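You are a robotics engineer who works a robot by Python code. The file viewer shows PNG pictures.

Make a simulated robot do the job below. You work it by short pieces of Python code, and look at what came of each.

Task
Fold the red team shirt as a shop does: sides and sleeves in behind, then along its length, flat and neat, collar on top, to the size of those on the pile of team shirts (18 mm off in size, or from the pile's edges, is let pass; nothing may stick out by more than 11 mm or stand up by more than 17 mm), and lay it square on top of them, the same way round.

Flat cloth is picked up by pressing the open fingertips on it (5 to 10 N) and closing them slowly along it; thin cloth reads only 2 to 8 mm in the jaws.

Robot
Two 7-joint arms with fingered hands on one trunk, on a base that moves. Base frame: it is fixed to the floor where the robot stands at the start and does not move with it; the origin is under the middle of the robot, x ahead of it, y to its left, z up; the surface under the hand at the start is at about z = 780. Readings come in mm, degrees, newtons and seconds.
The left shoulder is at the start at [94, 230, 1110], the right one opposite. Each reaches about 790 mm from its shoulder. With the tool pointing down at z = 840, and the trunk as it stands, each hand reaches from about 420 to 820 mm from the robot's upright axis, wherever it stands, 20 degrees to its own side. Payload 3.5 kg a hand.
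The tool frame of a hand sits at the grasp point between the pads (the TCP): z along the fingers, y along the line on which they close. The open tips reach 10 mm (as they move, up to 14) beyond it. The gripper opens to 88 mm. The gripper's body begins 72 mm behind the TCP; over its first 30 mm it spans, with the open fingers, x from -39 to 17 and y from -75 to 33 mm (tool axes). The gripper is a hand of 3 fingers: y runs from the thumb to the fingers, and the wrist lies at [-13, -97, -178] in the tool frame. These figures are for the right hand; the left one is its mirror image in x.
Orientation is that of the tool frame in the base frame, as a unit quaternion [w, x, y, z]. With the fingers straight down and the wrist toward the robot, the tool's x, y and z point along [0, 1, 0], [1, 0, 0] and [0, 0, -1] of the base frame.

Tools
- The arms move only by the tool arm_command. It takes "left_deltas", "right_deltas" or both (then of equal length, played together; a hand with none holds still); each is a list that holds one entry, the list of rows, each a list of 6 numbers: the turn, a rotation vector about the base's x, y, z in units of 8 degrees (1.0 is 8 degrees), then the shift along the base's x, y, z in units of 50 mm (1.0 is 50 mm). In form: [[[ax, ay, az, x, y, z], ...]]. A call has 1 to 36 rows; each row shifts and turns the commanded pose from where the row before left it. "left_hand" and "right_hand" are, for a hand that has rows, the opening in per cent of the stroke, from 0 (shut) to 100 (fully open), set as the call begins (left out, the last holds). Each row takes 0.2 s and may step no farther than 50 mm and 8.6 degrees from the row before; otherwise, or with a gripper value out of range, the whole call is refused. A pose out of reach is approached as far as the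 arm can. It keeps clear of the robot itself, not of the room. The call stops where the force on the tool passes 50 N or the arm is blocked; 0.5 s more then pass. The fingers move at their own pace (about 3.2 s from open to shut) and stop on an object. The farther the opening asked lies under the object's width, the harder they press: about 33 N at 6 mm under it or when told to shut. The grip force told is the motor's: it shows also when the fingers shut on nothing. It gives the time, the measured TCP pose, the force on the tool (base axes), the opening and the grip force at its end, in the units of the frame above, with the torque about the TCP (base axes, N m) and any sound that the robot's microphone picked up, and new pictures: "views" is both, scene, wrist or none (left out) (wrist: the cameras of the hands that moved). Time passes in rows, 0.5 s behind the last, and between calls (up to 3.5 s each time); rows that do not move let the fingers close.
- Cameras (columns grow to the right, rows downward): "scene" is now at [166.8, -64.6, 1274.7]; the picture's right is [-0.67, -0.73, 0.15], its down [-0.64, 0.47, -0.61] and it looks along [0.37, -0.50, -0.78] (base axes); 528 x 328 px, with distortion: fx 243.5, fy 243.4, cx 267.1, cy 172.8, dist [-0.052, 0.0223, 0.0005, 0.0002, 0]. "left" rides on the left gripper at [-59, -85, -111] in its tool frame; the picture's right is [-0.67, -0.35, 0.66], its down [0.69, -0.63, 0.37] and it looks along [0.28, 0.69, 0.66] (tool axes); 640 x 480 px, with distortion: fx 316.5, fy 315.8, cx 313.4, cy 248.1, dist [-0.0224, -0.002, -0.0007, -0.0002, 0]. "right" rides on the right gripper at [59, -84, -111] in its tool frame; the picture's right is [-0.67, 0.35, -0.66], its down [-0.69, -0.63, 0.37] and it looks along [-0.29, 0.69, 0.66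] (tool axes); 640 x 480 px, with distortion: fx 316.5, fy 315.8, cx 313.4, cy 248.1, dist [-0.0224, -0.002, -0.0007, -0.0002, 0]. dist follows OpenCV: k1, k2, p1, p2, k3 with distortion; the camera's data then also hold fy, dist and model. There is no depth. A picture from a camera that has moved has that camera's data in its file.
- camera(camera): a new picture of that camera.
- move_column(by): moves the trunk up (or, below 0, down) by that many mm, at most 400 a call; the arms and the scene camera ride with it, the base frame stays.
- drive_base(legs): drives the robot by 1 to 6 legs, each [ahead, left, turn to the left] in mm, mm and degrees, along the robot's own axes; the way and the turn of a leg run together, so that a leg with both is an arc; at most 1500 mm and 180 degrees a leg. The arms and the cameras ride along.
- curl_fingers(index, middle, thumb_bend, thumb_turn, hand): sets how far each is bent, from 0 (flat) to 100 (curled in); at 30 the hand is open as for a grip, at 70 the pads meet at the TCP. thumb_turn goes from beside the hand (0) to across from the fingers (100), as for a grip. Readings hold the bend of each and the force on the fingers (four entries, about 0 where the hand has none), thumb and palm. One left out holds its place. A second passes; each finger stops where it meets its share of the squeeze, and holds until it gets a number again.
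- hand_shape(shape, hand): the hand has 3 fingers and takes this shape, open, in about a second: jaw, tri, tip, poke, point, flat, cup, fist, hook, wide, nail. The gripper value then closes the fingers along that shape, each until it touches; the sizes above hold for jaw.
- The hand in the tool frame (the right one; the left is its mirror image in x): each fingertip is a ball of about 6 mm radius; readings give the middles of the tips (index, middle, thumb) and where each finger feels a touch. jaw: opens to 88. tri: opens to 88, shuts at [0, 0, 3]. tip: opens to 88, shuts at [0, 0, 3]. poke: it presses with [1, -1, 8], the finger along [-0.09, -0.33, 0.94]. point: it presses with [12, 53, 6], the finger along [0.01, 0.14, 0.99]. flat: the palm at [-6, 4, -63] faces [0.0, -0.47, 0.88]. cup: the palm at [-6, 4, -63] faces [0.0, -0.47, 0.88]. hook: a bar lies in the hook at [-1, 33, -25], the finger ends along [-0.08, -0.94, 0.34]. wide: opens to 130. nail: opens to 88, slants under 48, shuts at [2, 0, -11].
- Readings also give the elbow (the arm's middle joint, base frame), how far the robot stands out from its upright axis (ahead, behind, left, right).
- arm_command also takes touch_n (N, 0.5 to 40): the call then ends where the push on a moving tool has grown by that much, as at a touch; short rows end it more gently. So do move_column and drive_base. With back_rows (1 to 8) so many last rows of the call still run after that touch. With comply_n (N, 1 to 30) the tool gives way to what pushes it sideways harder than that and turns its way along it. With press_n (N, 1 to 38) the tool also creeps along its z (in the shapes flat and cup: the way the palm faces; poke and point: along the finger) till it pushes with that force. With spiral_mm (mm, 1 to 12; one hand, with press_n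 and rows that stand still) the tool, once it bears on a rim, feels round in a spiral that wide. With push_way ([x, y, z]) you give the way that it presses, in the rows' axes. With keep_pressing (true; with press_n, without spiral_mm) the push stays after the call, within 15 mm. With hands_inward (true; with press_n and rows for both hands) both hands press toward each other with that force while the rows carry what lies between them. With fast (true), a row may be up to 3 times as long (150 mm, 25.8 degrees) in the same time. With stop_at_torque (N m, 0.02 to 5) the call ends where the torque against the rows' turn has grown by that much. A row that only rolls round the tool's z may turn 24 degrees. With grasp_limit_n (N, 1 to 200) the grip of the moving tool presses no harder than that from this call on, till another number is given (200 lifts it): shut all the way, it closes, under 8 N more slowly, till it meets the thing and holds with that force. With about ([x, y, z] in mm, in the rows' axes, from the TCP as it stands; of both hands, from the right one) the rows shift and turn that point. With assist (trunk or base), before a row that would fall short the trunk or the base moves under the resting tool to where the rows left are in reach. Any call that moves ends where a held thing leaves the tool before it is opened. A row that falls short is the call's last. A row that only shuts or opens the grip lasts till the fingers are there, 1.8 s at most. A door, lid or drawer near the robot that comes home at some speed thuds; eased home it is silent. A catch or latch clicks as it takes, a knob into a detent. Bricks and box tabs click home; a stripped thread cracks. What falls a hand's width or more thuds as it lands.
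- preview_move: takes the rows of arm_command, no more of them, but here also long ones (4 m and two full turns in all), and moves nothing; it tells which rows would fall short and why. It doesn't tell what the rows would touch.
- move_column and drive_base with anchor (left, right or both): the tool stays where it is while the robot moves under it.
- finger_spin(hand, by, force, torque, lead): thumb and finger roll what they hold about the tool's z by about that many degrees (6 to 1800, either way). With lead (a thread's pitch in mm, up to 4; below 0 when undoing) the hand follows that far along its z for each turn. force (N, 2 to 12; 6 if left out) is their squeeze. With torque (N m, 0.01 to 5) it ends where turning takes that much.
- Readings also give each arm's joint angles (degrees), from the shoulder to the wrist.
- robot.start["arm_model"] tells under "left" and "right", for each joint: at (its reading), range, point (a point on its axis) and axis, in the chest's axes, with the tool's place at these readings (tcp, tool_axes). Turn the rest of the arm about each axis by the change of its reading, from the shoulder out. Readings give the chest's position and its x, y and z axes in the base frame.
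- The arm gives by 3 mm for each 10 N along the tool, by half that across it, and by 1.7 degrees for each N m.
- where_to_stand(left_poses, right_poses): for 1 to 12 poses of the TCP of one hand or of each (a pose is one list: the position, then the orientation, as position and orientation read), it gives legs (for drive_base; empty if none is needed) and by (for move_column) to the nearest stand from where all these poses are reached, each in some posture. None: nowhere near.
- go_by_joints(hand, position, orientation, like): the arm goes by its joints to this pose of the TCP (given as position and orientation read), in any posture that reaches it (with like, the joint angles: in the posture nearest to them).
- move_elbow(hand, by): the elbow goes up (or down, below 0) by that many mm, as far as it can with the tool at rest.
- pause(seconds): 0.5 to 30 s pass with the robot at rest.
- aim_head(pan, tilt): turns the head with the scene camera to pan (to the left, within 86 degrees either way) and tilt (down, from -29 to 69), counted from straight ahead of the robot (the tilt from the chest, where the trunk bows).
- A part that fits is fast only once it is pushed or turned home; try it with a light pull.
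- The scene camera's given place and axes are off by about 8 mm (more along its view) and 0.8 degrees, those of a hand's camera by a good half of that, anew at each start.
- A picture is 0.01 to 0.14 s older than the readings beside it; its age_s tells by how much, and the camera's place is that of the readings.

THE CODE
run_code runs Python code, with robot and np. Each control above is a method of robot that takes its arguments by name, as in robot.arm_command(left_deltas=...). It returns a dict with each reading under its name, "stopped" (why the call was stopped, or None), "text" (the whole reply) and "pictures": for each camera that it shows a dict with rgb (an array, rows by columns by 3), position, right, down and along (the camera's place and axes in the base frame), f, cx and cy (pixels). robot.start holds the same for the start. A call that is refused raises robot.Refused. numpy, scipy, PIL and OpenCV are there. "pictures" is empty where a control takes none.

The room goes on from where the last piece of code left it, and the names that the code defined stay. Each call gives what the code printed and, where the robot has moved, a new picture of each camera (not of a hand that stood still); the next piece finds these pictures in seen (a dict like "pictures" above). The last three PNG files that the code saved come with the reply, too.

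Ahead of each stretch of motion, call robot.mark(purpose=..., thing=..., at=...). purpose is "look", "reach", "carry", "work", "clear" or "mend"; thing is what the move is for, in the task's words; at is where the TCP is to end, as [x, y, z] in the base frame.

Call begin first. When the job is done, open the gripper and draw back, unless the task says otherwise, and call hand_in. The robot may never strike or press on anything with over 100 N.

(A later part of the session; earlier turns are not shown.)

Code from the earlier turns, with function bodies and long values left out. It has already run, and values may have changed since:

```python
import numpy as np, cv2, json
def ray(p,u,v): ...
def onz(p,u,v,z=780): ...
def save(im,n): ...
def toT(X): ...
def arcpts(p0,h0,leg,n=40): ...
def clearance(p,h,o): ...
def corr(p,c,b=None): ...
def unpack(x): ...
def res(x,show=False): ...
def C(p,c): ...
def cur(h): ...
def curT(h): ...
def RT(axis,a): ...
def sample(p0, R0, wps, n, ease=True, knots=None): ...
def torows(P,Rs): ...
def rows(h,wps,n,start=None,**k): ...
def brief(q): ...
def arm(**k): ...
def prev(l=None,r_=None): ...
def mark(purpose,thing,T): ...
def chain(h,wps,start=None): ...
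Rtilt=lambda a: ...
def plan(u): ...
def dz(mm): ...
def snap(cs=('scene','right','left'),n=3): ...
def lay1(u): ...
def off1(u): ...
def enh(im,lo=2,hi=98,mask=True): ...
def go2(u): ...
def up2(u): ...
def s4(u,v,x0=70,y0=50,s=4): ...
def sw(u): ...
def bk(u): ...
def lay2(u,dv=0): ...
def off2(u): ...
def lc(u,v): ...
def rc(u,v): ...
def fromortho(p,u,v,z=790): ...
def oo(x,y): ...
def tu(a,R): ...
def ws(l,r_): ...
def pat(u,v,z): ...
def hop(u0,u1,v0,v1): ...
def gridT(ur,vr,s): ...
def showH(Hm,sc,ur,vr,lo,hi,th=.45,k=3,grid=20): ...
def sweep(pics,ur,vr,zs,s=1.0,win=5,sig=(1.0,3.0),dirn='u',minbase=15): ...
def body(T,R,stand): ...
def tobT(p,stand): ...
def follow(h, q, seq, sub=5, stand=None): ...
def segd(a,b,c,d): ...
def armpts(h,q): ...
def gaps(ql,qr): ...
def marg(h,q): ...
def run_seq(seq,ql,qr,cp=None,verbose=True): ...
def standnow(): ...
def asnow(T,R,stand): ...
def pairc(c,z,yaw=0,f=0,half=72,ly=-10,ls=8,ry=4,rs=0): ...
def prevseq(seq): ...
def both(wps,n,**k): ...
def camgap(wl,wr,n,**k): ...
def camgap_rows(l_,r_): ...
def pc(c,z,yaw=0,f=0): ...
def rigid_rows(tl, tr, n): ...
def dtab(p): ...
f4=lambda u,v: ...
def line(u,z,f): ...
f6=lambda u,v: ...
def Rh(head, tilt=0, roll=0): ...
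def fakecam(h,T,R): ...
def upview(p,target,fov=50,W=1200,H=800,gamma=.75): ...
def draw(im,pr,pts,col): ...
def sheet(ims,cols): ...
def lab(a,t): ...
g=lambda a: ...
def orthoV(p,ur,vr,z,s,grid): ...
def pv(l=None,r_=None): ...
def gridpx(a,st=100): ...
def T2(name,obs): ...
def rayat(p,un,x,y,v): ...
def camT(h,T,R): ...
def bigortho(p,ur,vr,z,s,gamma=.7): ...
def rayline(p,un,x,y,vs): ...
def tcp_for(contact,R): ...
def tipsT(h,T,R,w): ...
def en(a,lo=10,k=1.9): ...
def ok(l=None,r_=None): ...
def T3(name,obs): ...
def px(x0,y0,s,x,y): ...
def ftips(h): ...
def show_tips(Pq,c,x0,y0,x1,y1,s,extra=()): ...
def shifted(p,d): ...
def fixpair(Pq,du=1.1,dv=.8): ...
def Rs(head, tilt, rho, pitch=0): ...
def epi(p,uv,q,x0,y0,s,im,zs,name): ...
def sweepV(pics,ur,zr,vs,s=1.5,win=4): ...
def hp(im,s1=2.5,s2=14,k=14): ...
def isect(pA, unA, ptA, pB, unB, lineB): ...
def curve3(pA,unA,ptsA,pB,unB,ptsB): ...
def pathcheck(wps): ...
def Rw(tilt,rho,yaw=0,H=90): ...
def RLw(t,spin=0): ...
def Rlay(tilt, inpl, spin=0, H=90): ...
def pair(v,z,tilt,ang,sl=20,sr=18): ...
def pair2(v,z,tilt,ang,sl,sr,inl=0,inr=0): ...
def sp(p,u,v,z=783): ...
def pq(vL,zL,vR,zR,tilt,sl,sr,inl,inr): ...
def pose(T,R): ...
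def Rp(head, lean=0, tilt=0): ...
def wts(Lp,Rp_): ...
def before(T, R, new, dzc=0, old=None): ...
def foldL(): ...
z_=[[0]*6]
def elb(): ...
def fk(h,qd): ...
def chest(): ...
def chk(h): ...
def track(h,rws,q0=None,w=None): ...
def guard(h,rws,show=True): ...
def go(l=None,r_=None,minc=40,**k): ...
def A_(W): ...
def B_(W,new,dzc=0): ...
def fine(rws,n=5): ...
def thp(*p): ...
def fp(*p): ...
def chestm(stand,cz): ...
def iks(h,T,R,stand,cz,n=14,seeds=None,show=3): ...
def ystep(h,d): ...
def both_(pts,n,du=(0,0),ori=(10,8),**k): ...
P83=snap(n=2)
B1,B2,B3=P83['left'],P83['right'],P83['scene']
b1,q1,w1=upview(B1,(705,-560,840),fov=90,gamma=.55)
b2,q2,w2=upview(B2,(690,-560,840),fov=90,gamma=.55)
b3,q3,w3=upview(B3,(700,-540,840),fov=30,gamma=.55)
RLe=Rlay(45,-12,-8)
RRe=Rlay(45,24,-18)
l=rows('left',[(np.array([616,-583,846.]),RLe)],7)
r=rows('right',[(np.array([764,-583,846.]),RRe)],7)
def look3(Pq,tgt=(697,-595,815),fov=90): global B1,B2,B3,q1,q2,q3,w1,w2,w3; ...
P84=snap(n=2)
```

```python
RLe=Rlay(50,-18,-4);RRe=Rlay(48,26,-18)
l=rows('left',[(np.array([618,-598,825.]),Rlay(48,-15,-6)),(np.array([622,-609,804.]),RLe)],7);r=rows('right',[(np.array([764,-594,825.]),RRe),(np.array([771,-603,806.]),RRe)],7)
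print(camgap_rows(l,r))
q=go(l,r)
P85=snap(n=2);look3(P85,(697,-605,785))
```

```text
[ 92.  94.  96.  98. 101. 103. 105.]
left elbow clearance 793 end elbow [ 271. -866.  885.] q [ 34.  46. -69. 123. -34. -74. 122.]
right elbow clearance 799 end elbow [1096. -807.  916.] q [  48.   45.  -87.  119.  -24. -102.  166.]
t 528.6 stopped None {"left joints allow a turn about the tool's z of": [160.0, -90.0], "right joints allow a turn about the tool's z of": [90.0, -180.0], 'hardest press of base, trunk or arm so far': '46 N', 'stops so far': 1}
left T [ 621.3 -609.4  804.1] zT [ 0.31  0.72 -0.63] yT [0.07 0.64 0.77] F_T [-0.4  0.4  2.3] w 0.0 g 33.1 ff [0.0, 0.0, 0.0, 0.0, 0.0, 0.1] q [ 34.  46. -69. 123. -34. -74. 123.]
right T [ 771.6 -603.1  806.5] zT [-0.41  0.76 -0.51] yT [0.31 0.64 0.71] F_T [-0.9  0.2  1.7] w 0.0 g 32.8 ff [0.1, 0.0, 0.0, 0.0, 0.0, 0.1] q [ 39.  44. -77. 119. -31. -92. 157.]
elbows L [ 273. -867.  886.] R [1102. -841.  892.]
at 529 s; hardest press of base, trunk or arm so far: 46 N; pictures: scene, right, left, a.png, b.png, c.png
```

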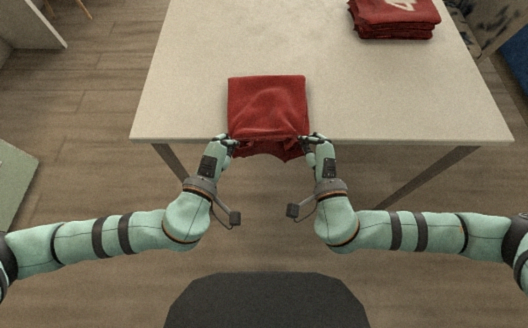

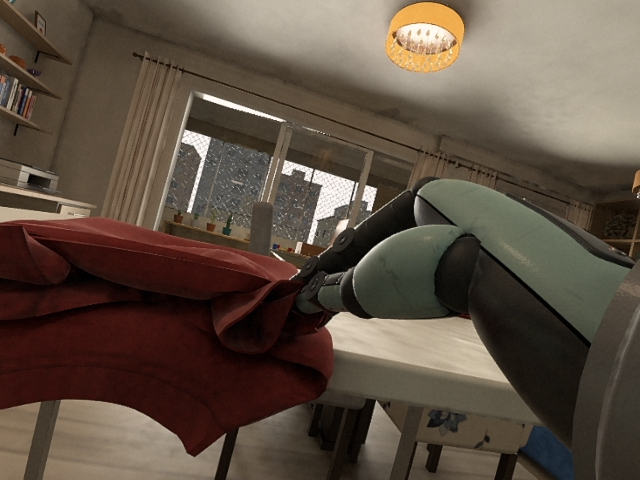

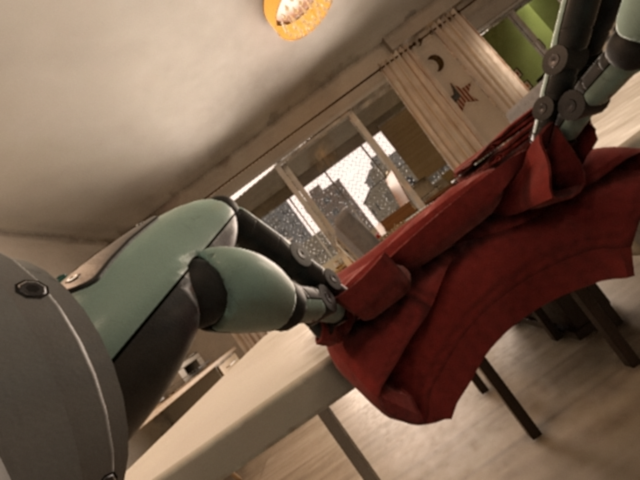

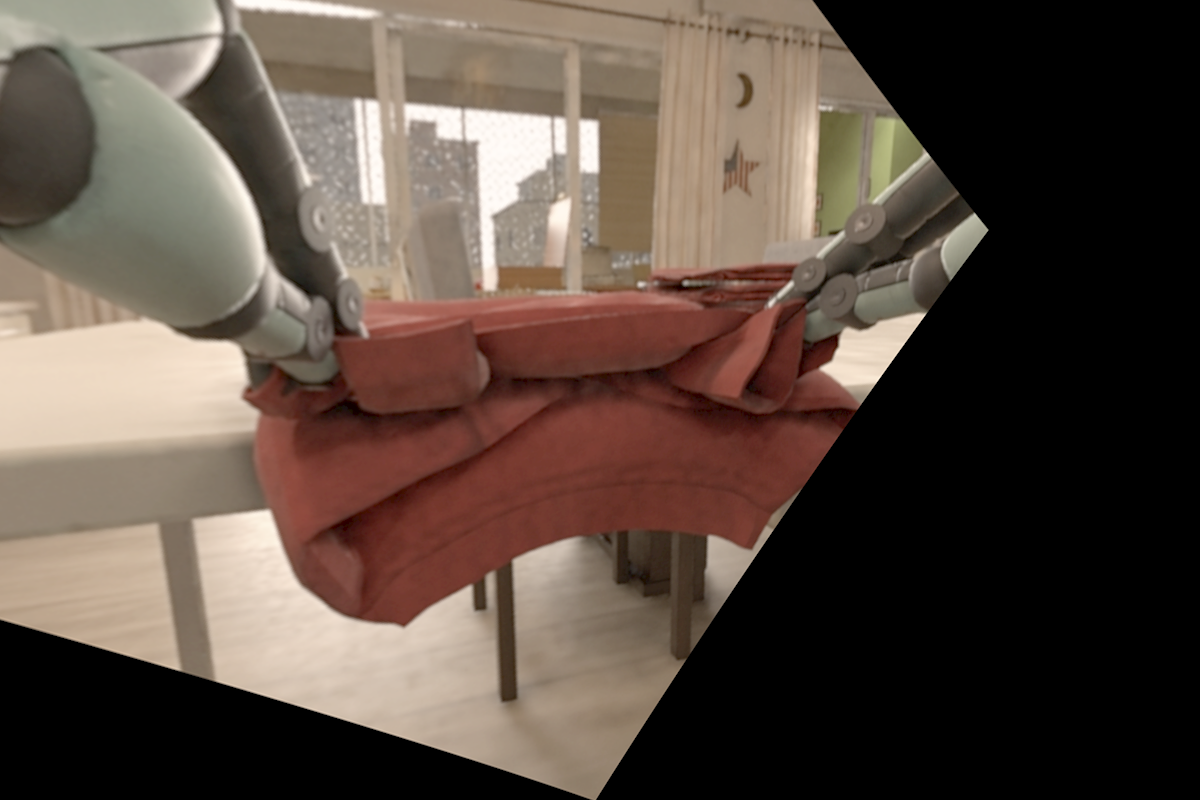

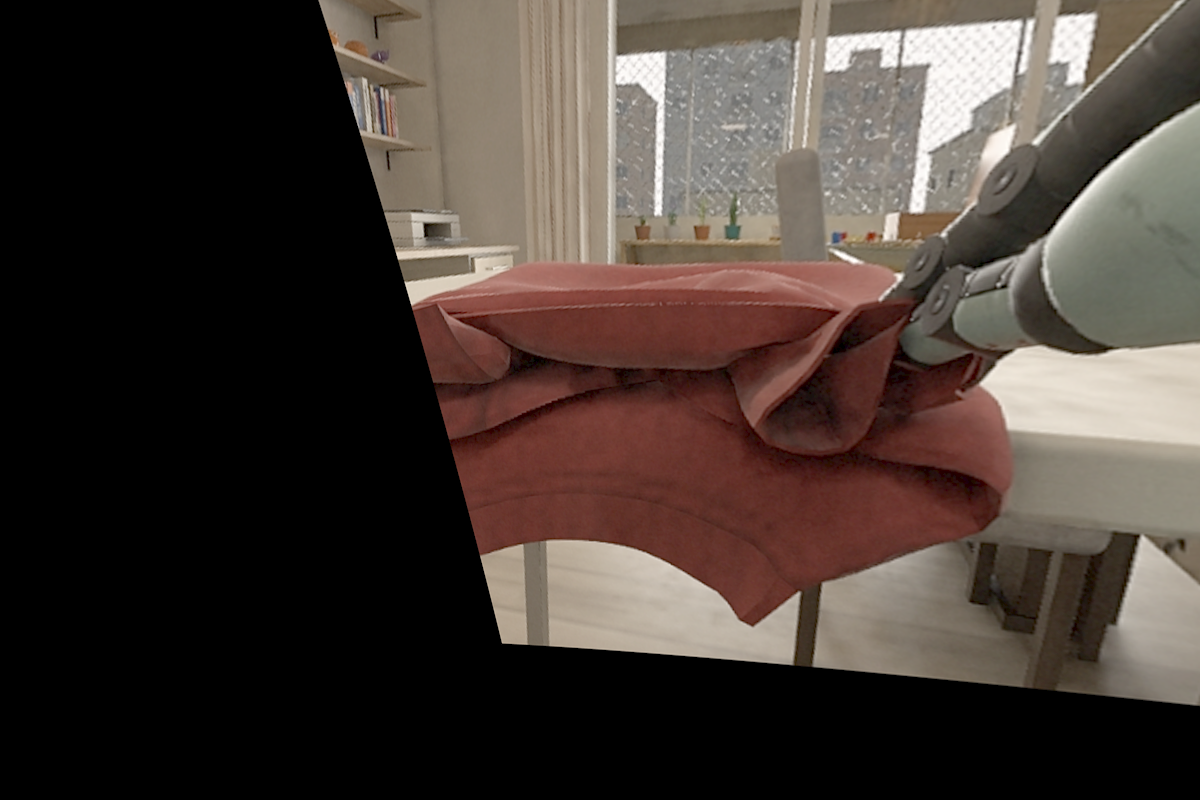

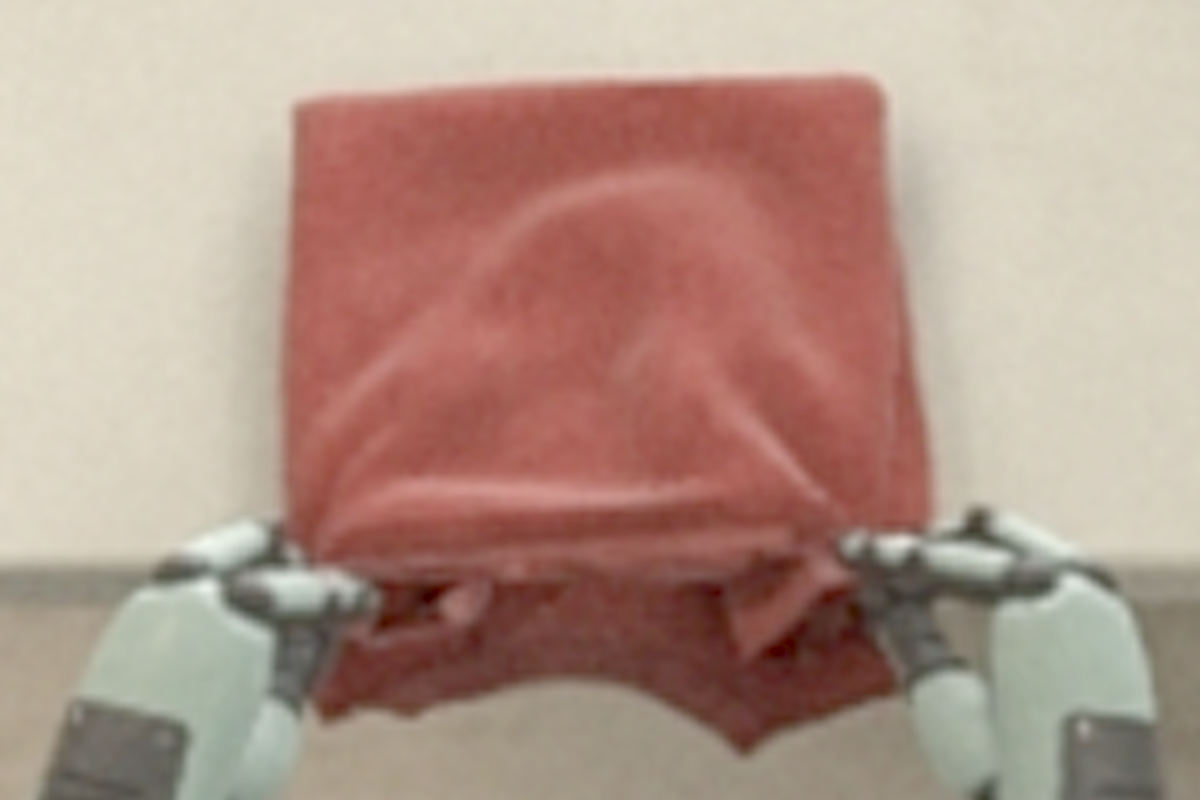

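```python
T2('R tip',[(B1,w1,751,548),(B2,w2,752,626),(B3,w3,745,755)])
T2('L tip',[(B1,w1,405,626),(B3,w3,415,716)])
T2('L corner',[(B1,w1,302,582),(B3,w3,322,720)])
T2('L corner b',[(B1,w1,360,615),(B3,w3,322,720)])
T2('R corner',[(B2,w2,1000,505),(B3,w3,900,690)])
T2('L flap corner',[(B1,w1,470,319),(B2,w2,440,306)])
T2('R flap corner',[(B1,w1,738,398),(B2,w2,752,428),(B3,w3,742,660)])
print('neck');curve3(B2,w2,[(500,548),(570,540),(640,553),(700,583)],B1,w1,[(405,626),(450,592),(520,555),(600,533),(680,531),(751,548)])
print('hem');curve3(B2,w2,[(500,313),(600,305),(700,302),(800,308)],B1,w1,[(475,335),(560,320),(640,311),(700,310),(750,312)])
for z in (795,805):
    print(z,[toT(onz(B3,*w3(x,y),z=z)).round().tolist() for x,y in [(297,104),(450,90),(700,80),(878,80)]])
print('fold top');print([rayat(B2,w2,x,y,-405) for x,y in [(530,263),(700,264),(860,264)]])
print('left edge',[toT(onz(B3,*w3(x,y),z=795)).round().tolist() for x,y in [(292,200),(282,380),(288,520)]])
print('right edge top',[toT(onz(B3,*w3(x,y),z=800)).round().tolist() for x,y in [(888,200),(895,350),(885,480)]])
print('right edge bottom',[toT(onz(B3,*w3(x,y),z=788)).round().tolist() for x,y in [(912,330),(932,490)]])
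```

```text
R tip [ 740.  -621.9  738.2] [0.8, 0.7, 1.0]
L tip [ 638.5 -596.8  719. ] [0.3, 0.3]
L corner [ 614.1 -612.2  745.2] [0.2, 0.2]
L corner b [ 619.3 -605.8  731.5] [7.5, 7.5]
R corner [ 783.3 -620.6  775. ] [2.2, 2.2]
L flap corner [ 658.2 -615.7  809.8] [0.5, 0.5]
R flap corner [ 736.5 -616.4  785.1] [0.8, 0.4, 0.7]
neck
(500, 548) [([662.0, -598.0, 732.0], [485.0, 573.0]), ([684.0, -641.0, 759.0], [603.0, 533.0])]
(570, 540) [([678.0, -577.0, 726.0], [520.0, 555.0])]
(640, 553) [([665.0, -408.0, 625.0], [443.0, 597.0]), ([708.0, -601.0, 740.0], [627.0, 532.0])]
(700, 583) [([726.0, -613.0, 741.0], [696.0, 535.0])]
hem
(500, 313) [([670.0, -605.0, 807.0], [507.0, 329.0]), ([691.0, -649.0, 813.0], [644.0, 311.0])]
(600, 305) [([683.0, -560.0, 804.0], [519.0, 327.0]), ([702.0, -622.0, 812.0], [640.0, 311.0])]
(700, 302) [([721.0, -602.0, 811.0], [671.0, 310.0])]
(800, 308) [([745.0, -602.0, 810.0], [735.0, 311.0])]
795 [[594.0, -403.0, 795.0], [646.0, -396.0, 795.0], [733.0, -392.0, 795.0], [794.0, -392.0, 795.0]]
805 [[596.0, -413.0, 805.0], [647.0, -407.0, 805.0], [732.0, -402.0, 805.0], [792.0, -403.0, 805.0]]
fold top
[array([ 592.6, -405. ,  808.2]), array([ 695.1, -405. ,  809.3]), array([ 777.8, -405. ,  810.5])]
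left edge [[597.0, -448.0, 795.0], [600.0, -523.0, 795.0], [607.0, -574.0, 795.0]]
right edge top [[791.0, -454.0, 800.0], [787.0, -516.0, 800.0], [779.0, -565.0, 800.0]]
right edge bottom [[796.0, -499.0, 788.0], [795.0, -560.0, 788.0]]
at 529 s; hardest press of base, trunk or arm so far: 46 N; pictures: none, as the robot has not moved
```

```python
print(T2('L armhole top',[(B1,w1,478,446),(B2,w2,478,430)]))
l=rows('left',[(np.array([622,-622,807.]),RLe)],4);r=rows('right',[(np.array([773,-614,808.]),RRe)],4)
q=go(l,r)
P86=snap(n=2);look3(P86,(697,-610,780))
```

```text
L armhole top [ 660.7 -604.5  773.6] [0.6, 0.6]
[ 660.68396929 -604.53229848  773.63804724]
left elbow clearance 793 end elbow [ 269. -873.  884.] q [ 33.  46. -69. 125. -34. -75. 122.]
right elbow clearance 787 end elbow [1104. -847.  891.] q [ 38.  45. -78. 121. -32. -93. 157.]
t 530.1 stopped None {"left joints allow a turn about the tool's z of": [160.0, -90.0], "right joints allow a turn about the tool's z of": [90.0, -240.0], 'hardest press of base, trunk or arm so far': '46 N', 'stops so far': 1}
left T [ 622.3 -621.9  807.8] zT [ 0.31  0.71 -0.63] yT [0.07 0.64 0.76] F_T [0.5 1.1 0.7] w 0.0 g 33.3 ff [0.0, 0.0, 0.1, 0.0, 0.1, 0.0] q [ 33.  46. -69. 126. -33. -75. 121.]
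right T [ 772.7 -614.7  807.9] zT [-0.42  0.76 -0.5 ] yT [0.31 0.63 0.71] F_T [-1.5 -0.4  1. ] w 0.0 g 32.9 ff [0.1, 0.1, 0.0, 0.0, 0.0, 0.1] q [ 36.  44. -75. 121. -34. -90. 154.]
elbows L [ 271. -872.  883.] R [1105. -857.  882.]
at 530 s; hardest press of base, trunk or arm so far: 46 N; pictures: scene, right, left, a.png, b.png, c.png
```

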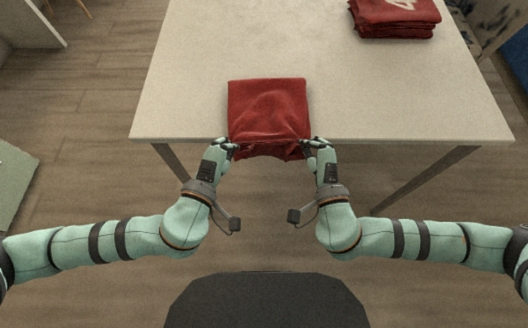

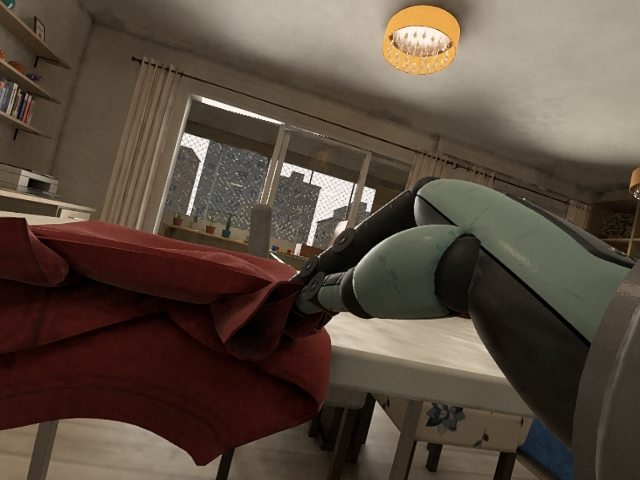

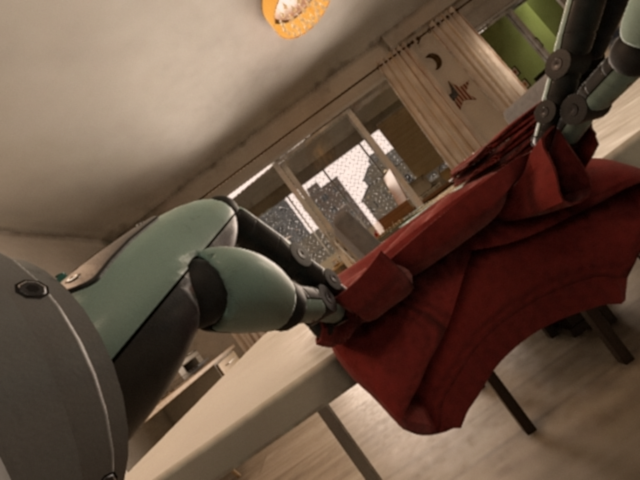

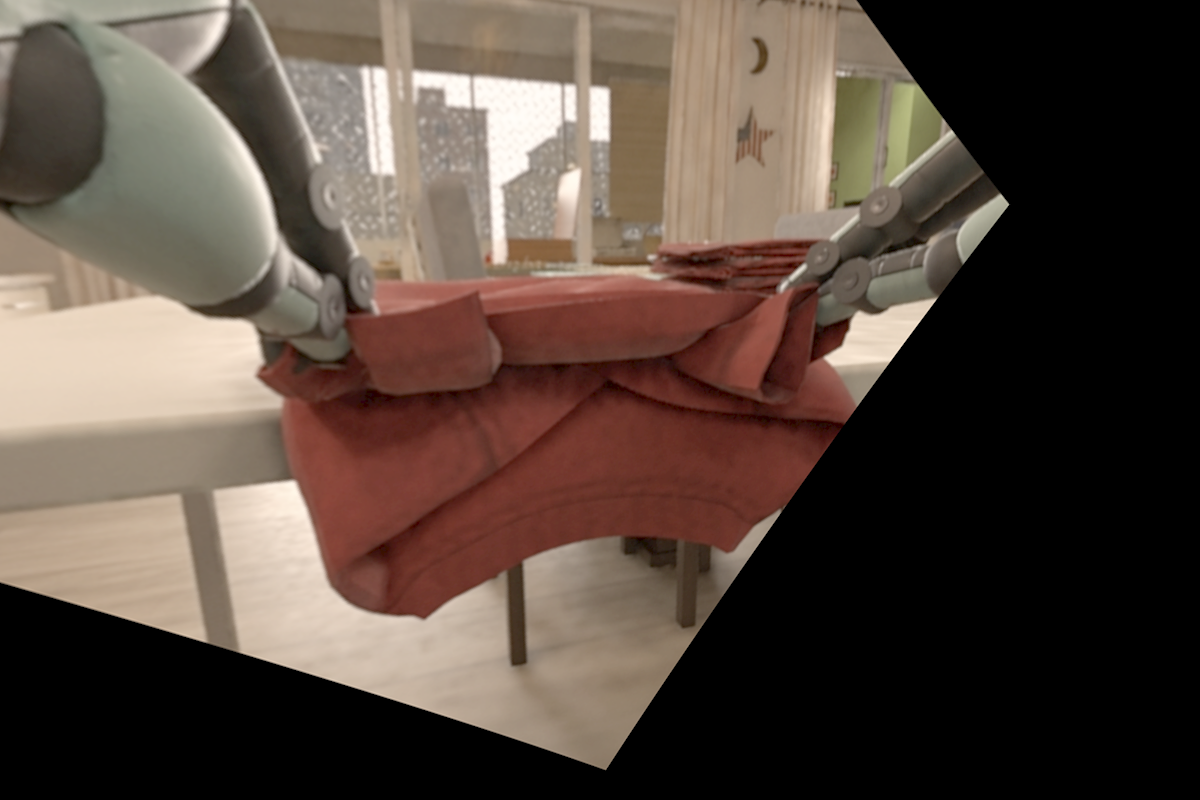

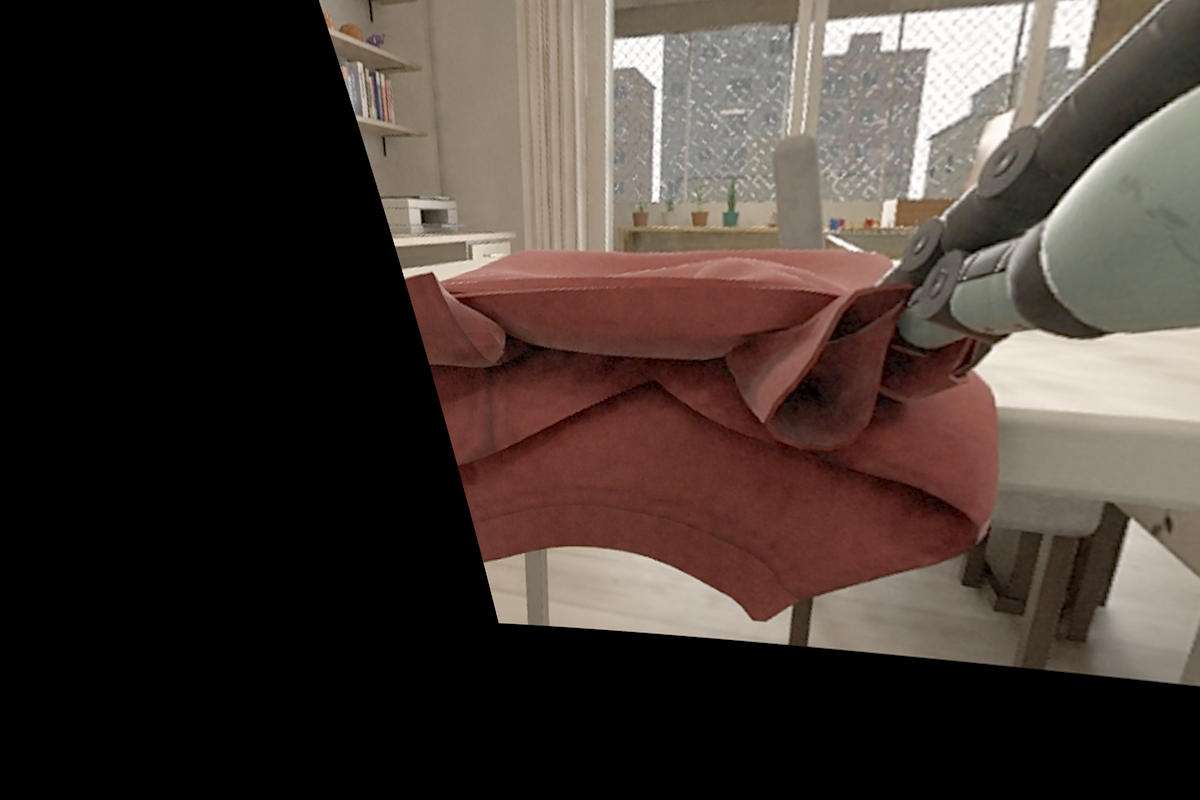

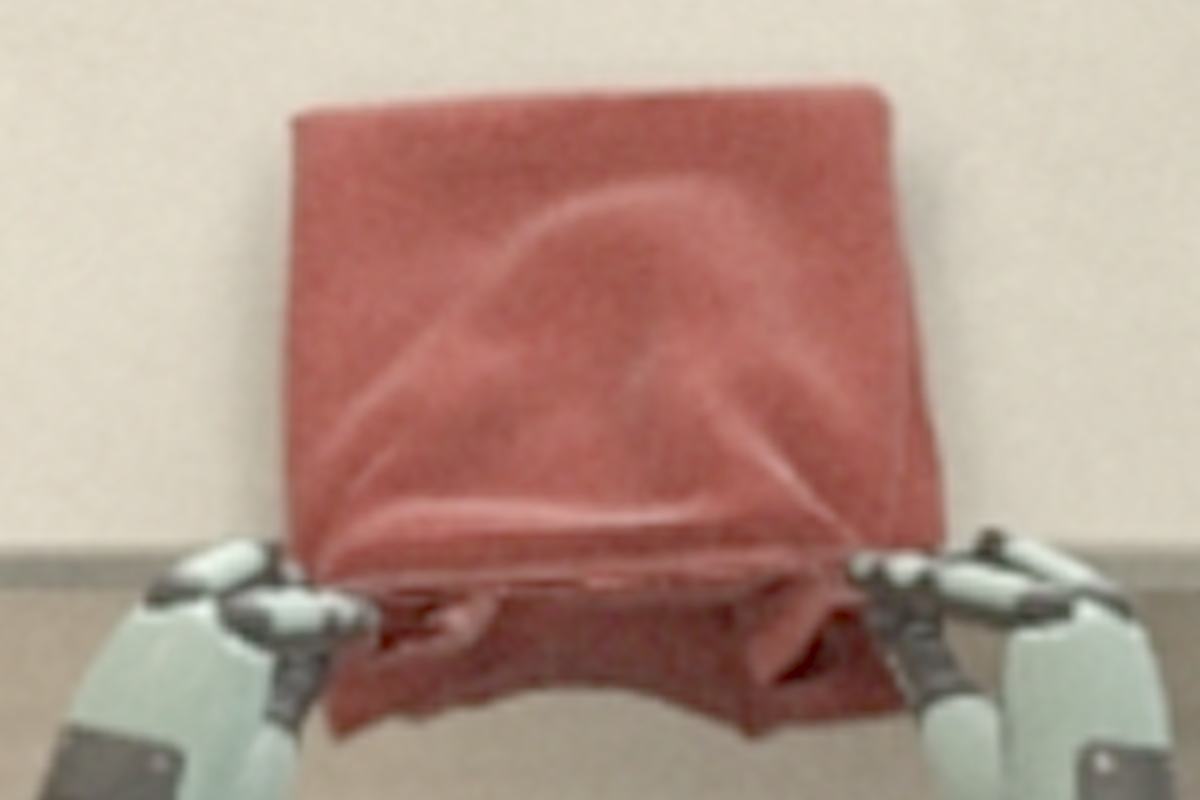

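```python
T2('R tip',[(B1,w1,731,552),(B2,w2,762,621),(B3,w3,752,738)])
T2('L tip',[(B1,w1,426,618),(B3,w3,428,718)])
T2('L corner',[(B1,w1,330,578),(B3,w3,337,740)])
T2('R corner',[(B2,w2,985,528),(B3,w3,905,708)])
T2('L flap corner',[(B1,w1,477,292),(B2,w2,431,273)])
T2('cross',[(B1,w1,607,381),(B2,w2,654,381)])
T2('L armhole top',[(B1,w1,496,470),(B2,w2,490,453)])
for z in (795,805):
    print(z,[toT(onz(B3,*w3(x,y),z=z)).round().tolist() for x,y in [(295,118),(450,99),(700,90),(882,88)]])
print('fold top');print([rayat(B2,w2,x,y,-420) for x,y in [(530,250),(700,252),(860,252)]])
print('left edge',[toT(onz(B3,*w3(x,y),z=795)).round().tolist() for x,y in [(292,200),(282,380),(288,520)]])
print('right edge top',[toT(onz(B3,*w3(x,y),z=800)).round().tolist() for x,y in [(895,200),(905,350),(900,480)]])
print('right edge bottom',[toT(onz(B3,*w3(x,y),z=788)).round().tolist() for x,y in [(920,350),(942,500)]])
```

```text
R tip [ 744.5 -611.9  721. ] [1.4, 0.5, 1.7]
L tip [ 641.4 -595.3  706.5] [0.6, 0.6]
L corner [ 617.5 -620.1  739.5] [1.0, 1.0]
R corner [ 786.2 -624.3  763.4] [2.6, 2.6]
L flap corner [ 658.2 -626.9  814.7] [0.1, 0.1]
cross [ 707.5 -587.9  780.7] [0.3, 0.3]
L armhole top [ 663.6 -611.6  761.4] [0.2, 0.2]
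795 [[595.0, -416.0, 795.0], [647.0, -407.0, 795.0], [732.0, -404.0, 795.0], [794.0, -403.0, 795.0]]
805 [[597.0, -426.0, 805.0], [648.0, -418.0, 805.0], [731.0, -414.0, 805.0], [792.0, -414.0, 805.0]]
fold top
[array([ 597.3, -420. ,  808.8]), array([ 698. , -420. ,  809.2]), array([ 779.5, -420. ,  810.5])]
left edge [[597.0, -454.0, 795.0], [601.0, -528.0, 795.0], [607.0, -579.0, 795.0]]
right edge top [[792.0, -460.0, 800.0], [789.0, -522.0, 800.0], [783.0, -569.0, 800.0]]
right edge bottom [[797.0, -512.0, 788.0], [797.0, -568.0, 788.0]]
at 530 s; hardest press of base, trunk or arm so far: 46 N; pictures: none, as the robot has not moved
```

```python
def byth(p,R,w): return (np.array(p,float)-toT(R@np.array([0,-(w/2+7),3.])),R)
def rep(h,wp,w):
    T,R=wp;s=1 if h=='right' else -1
    print(h,'TCP',T.round(),'tips',np.round(tipsT(h,T,R,w)).tolist(),'cam',(T+toT(R@np.array([59*s,-84,-111.]))).round())
Ra=Rlay(56,40,0);Rb=Rlay(55,24,0)
wp=[byth((800,-622,797),Rlay(50,30,-12),50),byth((818,-610,780),Rlay(54,38,-4),70),byth((814,-598,753),Ra,70),byth((778,-596,752),Ra,70),byth((776,-606,768),Rlay(56,32,0),70),byth((775,-616,784),Rb,70)]
for x in wp: rep('right',x,70)
r=rows('right',wp,30);print(ok(None,r));guard('right',r);print(camgap_rows(z_*30,r).min())
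La=Rlay(58,-42,0);Lb=Rlay(55,-24,0)
wl=[byth((595,-628,797),Rlay(52,-24,-2),50),byth((580,-610,775),Rlay(56,-38,0),76),byth((590,-591,743),La,76),byth((622,-589,742),La,76),byth((622,-603,757),Rlay(57,-34,0),76),byth((622,-618,784),Lb,76)]
for x in wl: rep('left',x,76)
l=rows('left',wl,30);print(ok(l,None));guard('left',l)
```

```text
right TCP [ 808. -604.  822.] tips [[810.0, -577.0, 854.0], [822.0, -573.0, 847.0], [798.0, -629.0, 790.0]] cam [ 795. -754.  840.]
right TCP [ 823. -587.  815.] tips [[819.0, -563.0, 849.0], [830.0, -557.0, 843.0], [819.0, -611.0, 780.0]] cam [ 839. -738.  819.]
right TCP [ 816. -576.  789.] tips [[810.0, -554.0, 823.0], [820.0, -546.0, 818.0], [815.0, -599.0, 753.0]] cam [ 842. -725.  788.]
right TCP [ 780. -574.  788.] tips [[774.0, -552.0, 822.0], [784.0, -544.0, 817.0], [779.0, -597.0, 752.0]] cam [ 806. -723.  787.]
right TCP [ 778. -585.  804.] tips [[771.0, -561.0, 838.0], [783.0, -555.0, 834.0], [776.0, -607.0, 768.0]] cam [ 786. -736.  805.]
right TCP [ 776. -594.  820.] tips [[770.0, -569.0, 853.0], [783.0, -565.0, 850.0], [775.0, -617.0, 784.0]] cam [ 767. -745.  823.]
True
right elbow clearance 775 end elbow [1125. -872.  893.] q [ 32.  48. -66. 120. -45. -67. 134.]
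108.0
left TCP [ 595. -610.  824.] tips [[603.0, -582.0, 857.0], [590.0, -578.0, 854.0], [594.0, -637.0, 787.0]] cam [ 601. -761.  835.]
left TCP [ 578. -587.  814.] tips [[585.0, -562.0, 850.0], [573.0, -555.0, 845.0], [579.0, -611.0, 775.0]] cam [ 556. -736.  813.]
left TCP [ 588. -569.  782.] tips [[594.0, -546.0, 820.0], [584.0, -538.0, 815.0], [589.0, -592.0, 743.0]] cam [ 558. -717.  776.]
left TCP [ 620. -567.  781.] tips [[626.0, -544.0, 819.0], [616.0, -536.0, 814.0], [621.0, -590.0, 742.0]] cam [ 590. -715.  775.]
left TCP [ 620. -581.  796.] tips [[627.0, -556.0, 833.0], [615.0, -550.0, 829.0], [621.0, -604.0, 758.0]] cam [ 607. -731.  794.]
left TCP [ 621. -594.  822.] tips [[627.0, -568.0, 858.0], [614.0, -563.0, 854.0], [622.0, -619.0, 784.0]] cam [ 630. -745.  826.]
True
left elbow clearance 754 end elbow [ 276. -900.  864.] q [ 26.  43. -57. 120. -48. -58. 124.]
at 530 s; hardest press of base, trunk or arm so far: 46 N; pictures: scene
```

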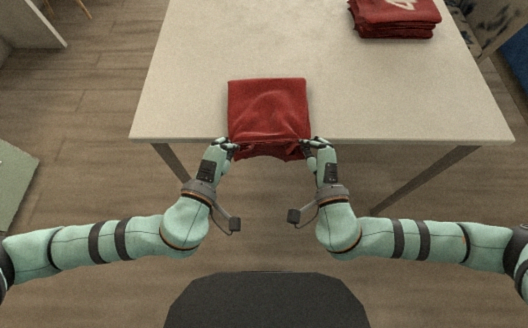

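```python
mark('reach','open end of the folded red shirt, right corner',(775,-612,792))
r=[ystep('right',2.0)]*5
T1=curT('right')+toT(cur('right')[1][:,1])*10
r+=rows('right',wp[:3],14,start=(T1,cur('right')[1]))
q=go(None,r,right_hand=80)
print([t.round() for t in ftips('right')])
P87=snap(n=2);look3(P87,(740,-605,775))
```

```text
right elbow clearance 784 end elbow [1152. -863.  929.] q [ 36.  57. -71. 106. -74. -56. 172.]
t 534.7 stopped None {"right joints allow a turn about the tool's z of": [140.0, 0.0], 'hardest press of base, trunk or arm so far': '46 N', 'stops so far': 1}
left T [ 622.5 -621.8  807.2] zT [ 0.31  0.71 -0.63] yT [0.07 0.64 0.76] F_T [0.  0.2 0.4] w 0.0 g 32.3 ff [0.0, 0.0, 0.0, 0.1, 0.0, 0.0] q [ 32.  46. -69. 125. -34. -75. 121.]
right T [ 815.3 -575.6  789.3] zT [-0.64  0.63 -0.43] yT [-0.01  0.56  0.83] F_T [0.5 0.1 2.6] w 69.4 g 0.1 ff [0.0, 0.0, 0.0, 0.0, 0.0, 0.0] q [ 28.  53. -59. 106. -82. -46. 172.]
elbows L [ 271. -872.  884.] R [1149. -892.  905.]
[array([ 809., -552.,  823.]), array([ 821., -545.,  818.]), array([ 815., -598.,  754.])]
at 535 s; hardest press of base, trunk or arm so far: 46 N; pictures: scene, right, a.png, b.png, c.png
```

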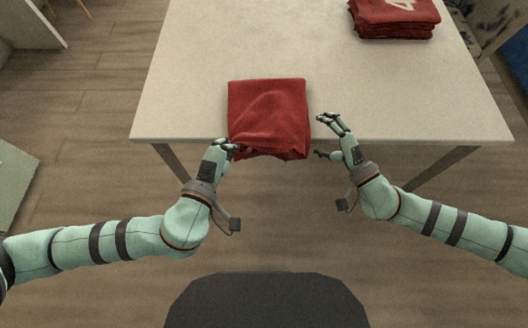

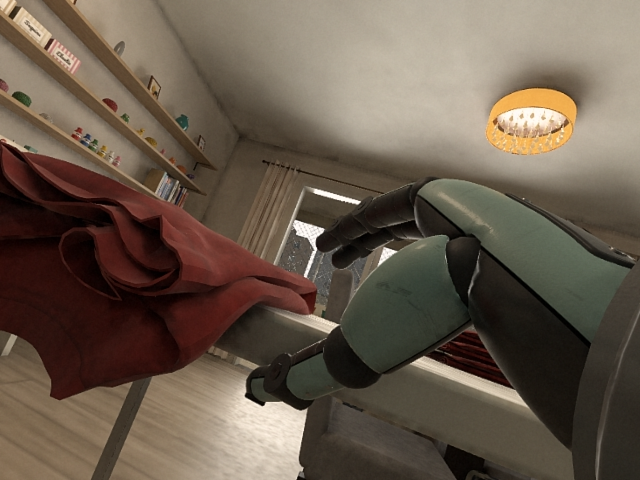

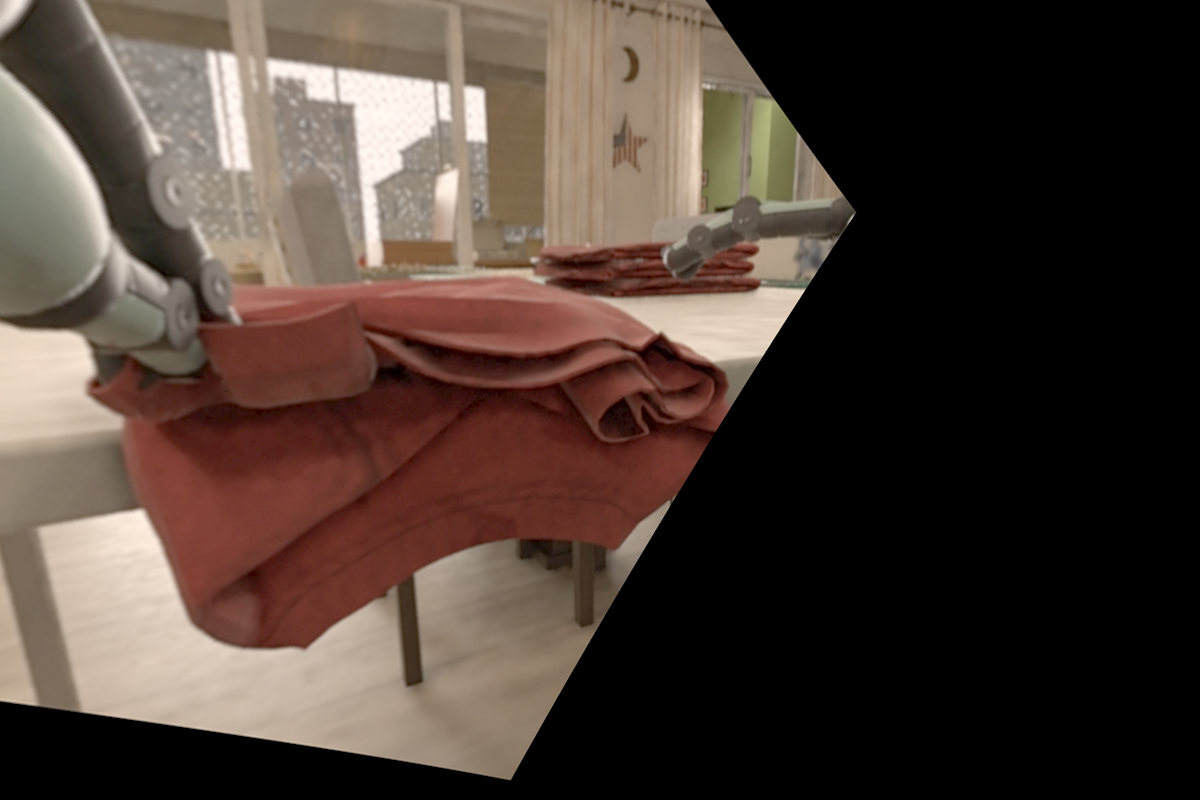

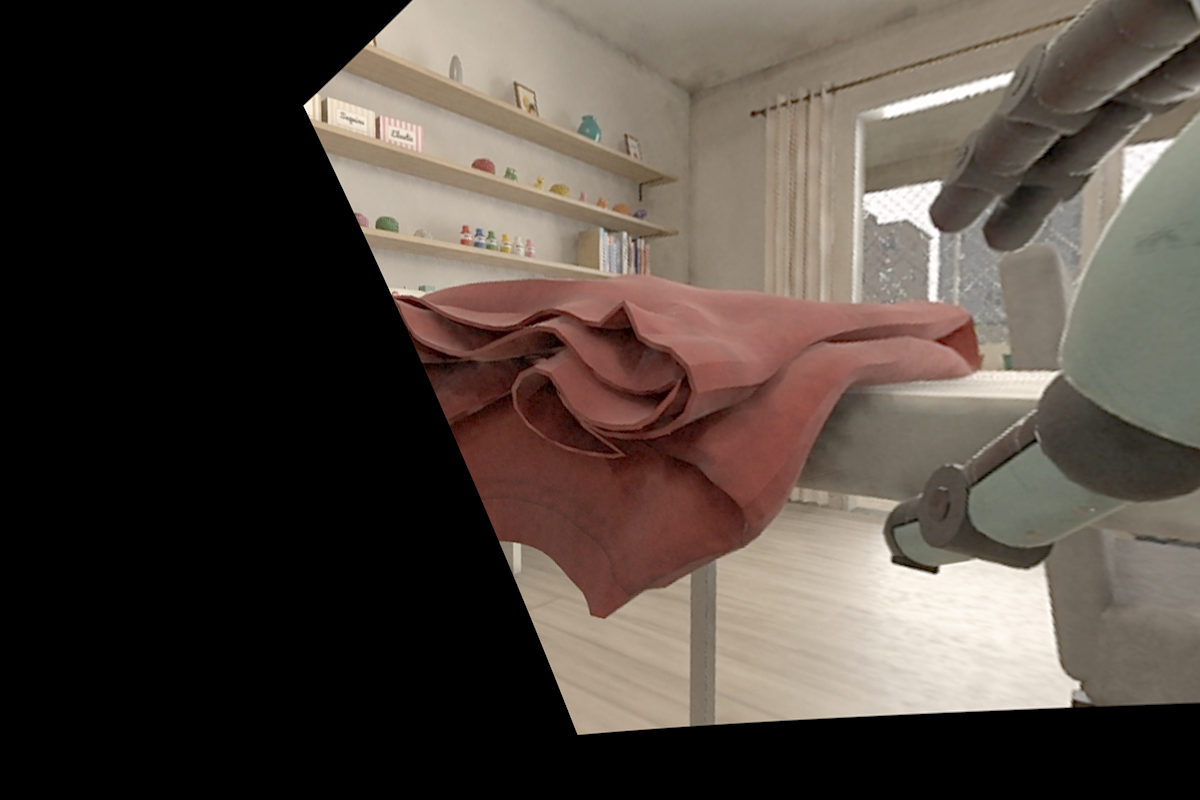

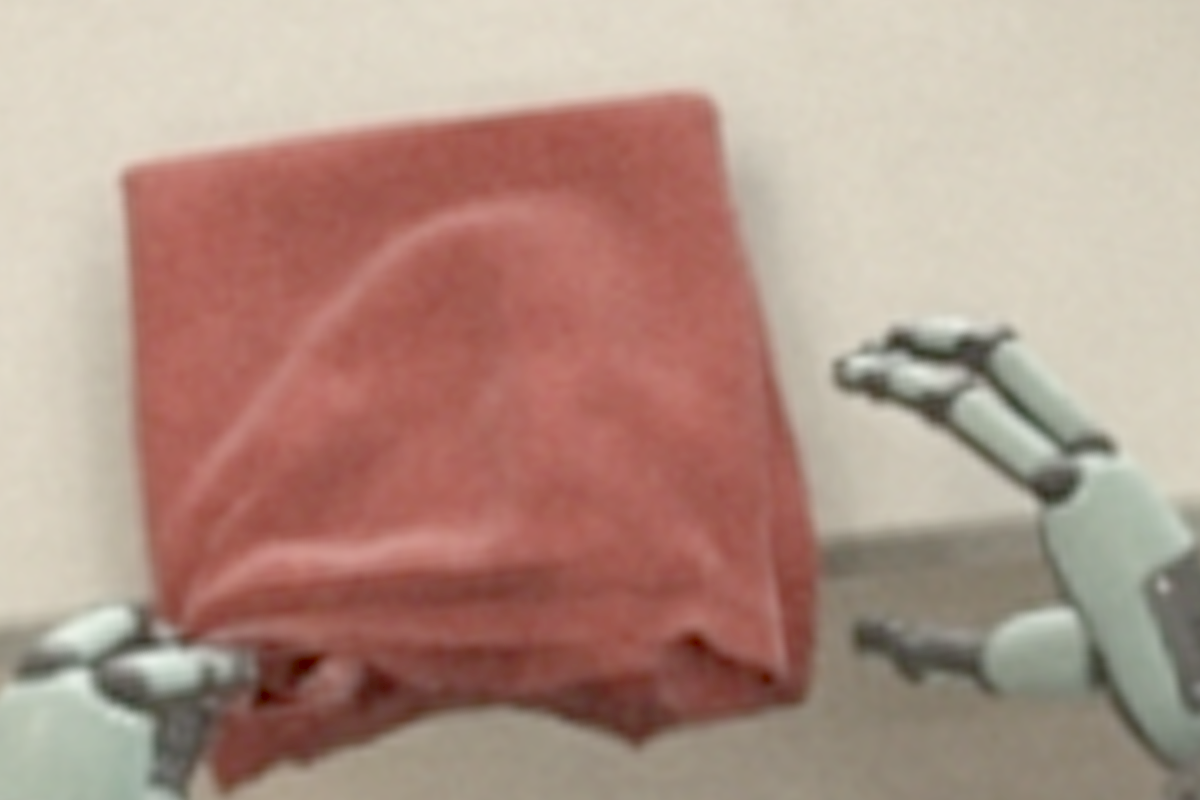

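```python
b1,q1,w1=upview(B1,(755,-615,785),fov=36,gamma=.55)
b2,q2,w2=upview(B2,(760,-615,780),fov=50,gamma=.55)
save(b1,'a.png');save(b2,'b.png');print(toT(B1['position']),toT(B2['position']))
```

```text
[ 636.64062196 -781.813648    823.14606521] [ 840.90485606 -723.80535303  784.06934134]
at 535 s; hardest press of base, trunk or arm so far: 46 N; pictures: a.png, b.png
```

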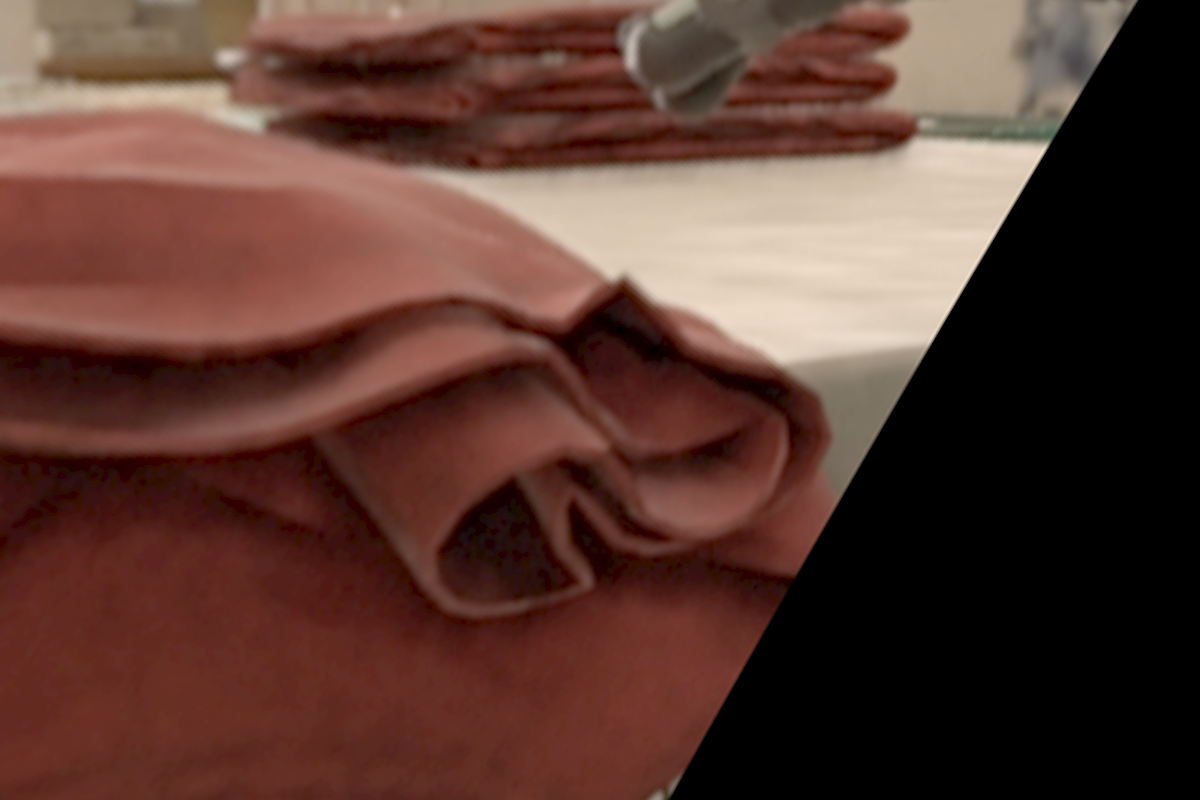

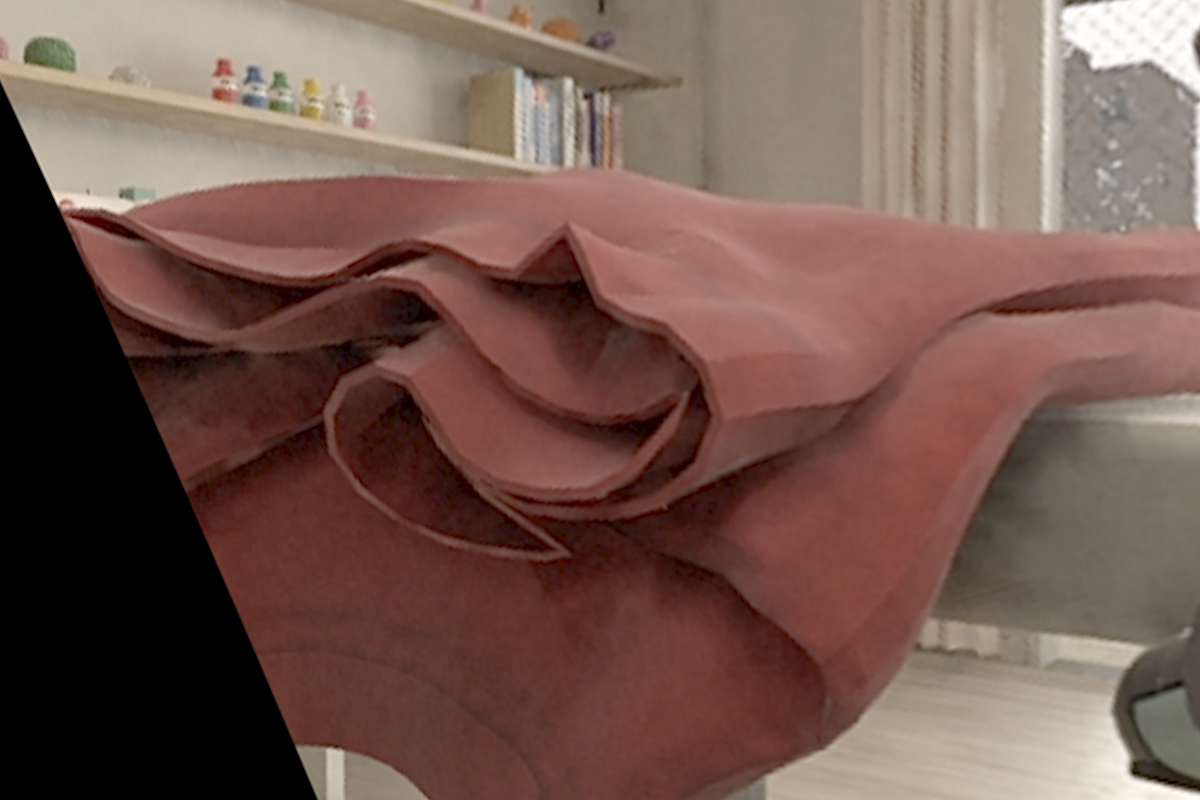

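```python
T2('peak',[(B1,w1,625,280),(B2,w2,568,225)])
T2('hem outer fold',[(B1,w1,828,430),(B2,w2,718,415)])
T2('curl corner',[(B1,w1,592,585),(B2,w2,570,553)])
T2('wave top',[(B1,w1,450,297),(B2,w2,415,241)])
T2('inner fold',[(B1,w1,782,420),(B2,w2,688,392)])
b1,q1,w1=upview(B1,(740,-605,775),fov=90,gamma=.55);b2,q2,w2=upview(B2,(740,-605,775),fov=90,gamma=.55);b3,q3,w3=upview(B3,(740,-535,800),fov=34,gamma=.55)
T2('R tip',[(B1,w1,618,550),(B2,w2,600,617),(B3,w3,638,745)])
T2('R corner',[(B2,w2,747,540),(B3,w3,803,700)])
T2('R collar seam',[(B1,w1,640,522),(B2,w2,632,597)])
print('outer edge at u=797',[toT(B2['position'])+ (lambda d:d*(795-toT(B2['position'])[0])/d[0])(toT(ray(B2,*w2(x,y)))) for x,y in [(845,390),(810,450),(780,505)]])
print('fold end',[(toT(B2['position'])+ (lambda d:d*(792-toT(B2['position'])[0])/d[0])(toT(ray(B2,*w2(x,y))))).round() for x,y in [(980,365),(972,318),(930,302)]])
```

```text
peak [ 757.1 -616.8  798.5] [0.1, 0.1]
hem outer fold [ 780.6 -624.9  779.7] [0.5, 0.5]
curl corner [ 754.9 -613.6  763.1] [0.0, 0.0]
wave top [ 734.6 -616.7  798.2] [0.2, 0.2]
inner fold [ 775.7 -622.3  781.4] [0.2, 0.2]
R tip [ 743.6 -609.5  719.4] [1.4, 0.3, 1.3]
R corner [ 789.4 -617.2  750.7] [1.3, 1.3]
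R collar seam [ 754.4 -610.   727.7] [0.1, 0.1]
outer edge at u=797 [array([ 795.        , -583.46806872,  778.39400585]), array([ 795.        , -603.79092988,  766.8282852 ]), array([ 795.        , -617.98049027,  758.05924248])]
fold end [array([ 792., -377.,  784.]), array([ 792., -404.,  805.]), array([ 792., -488.,  806.])]
at 535 s; hardest press of base, trunk or arm so far: 46 N; pictures: none, as the robot has not moved
```

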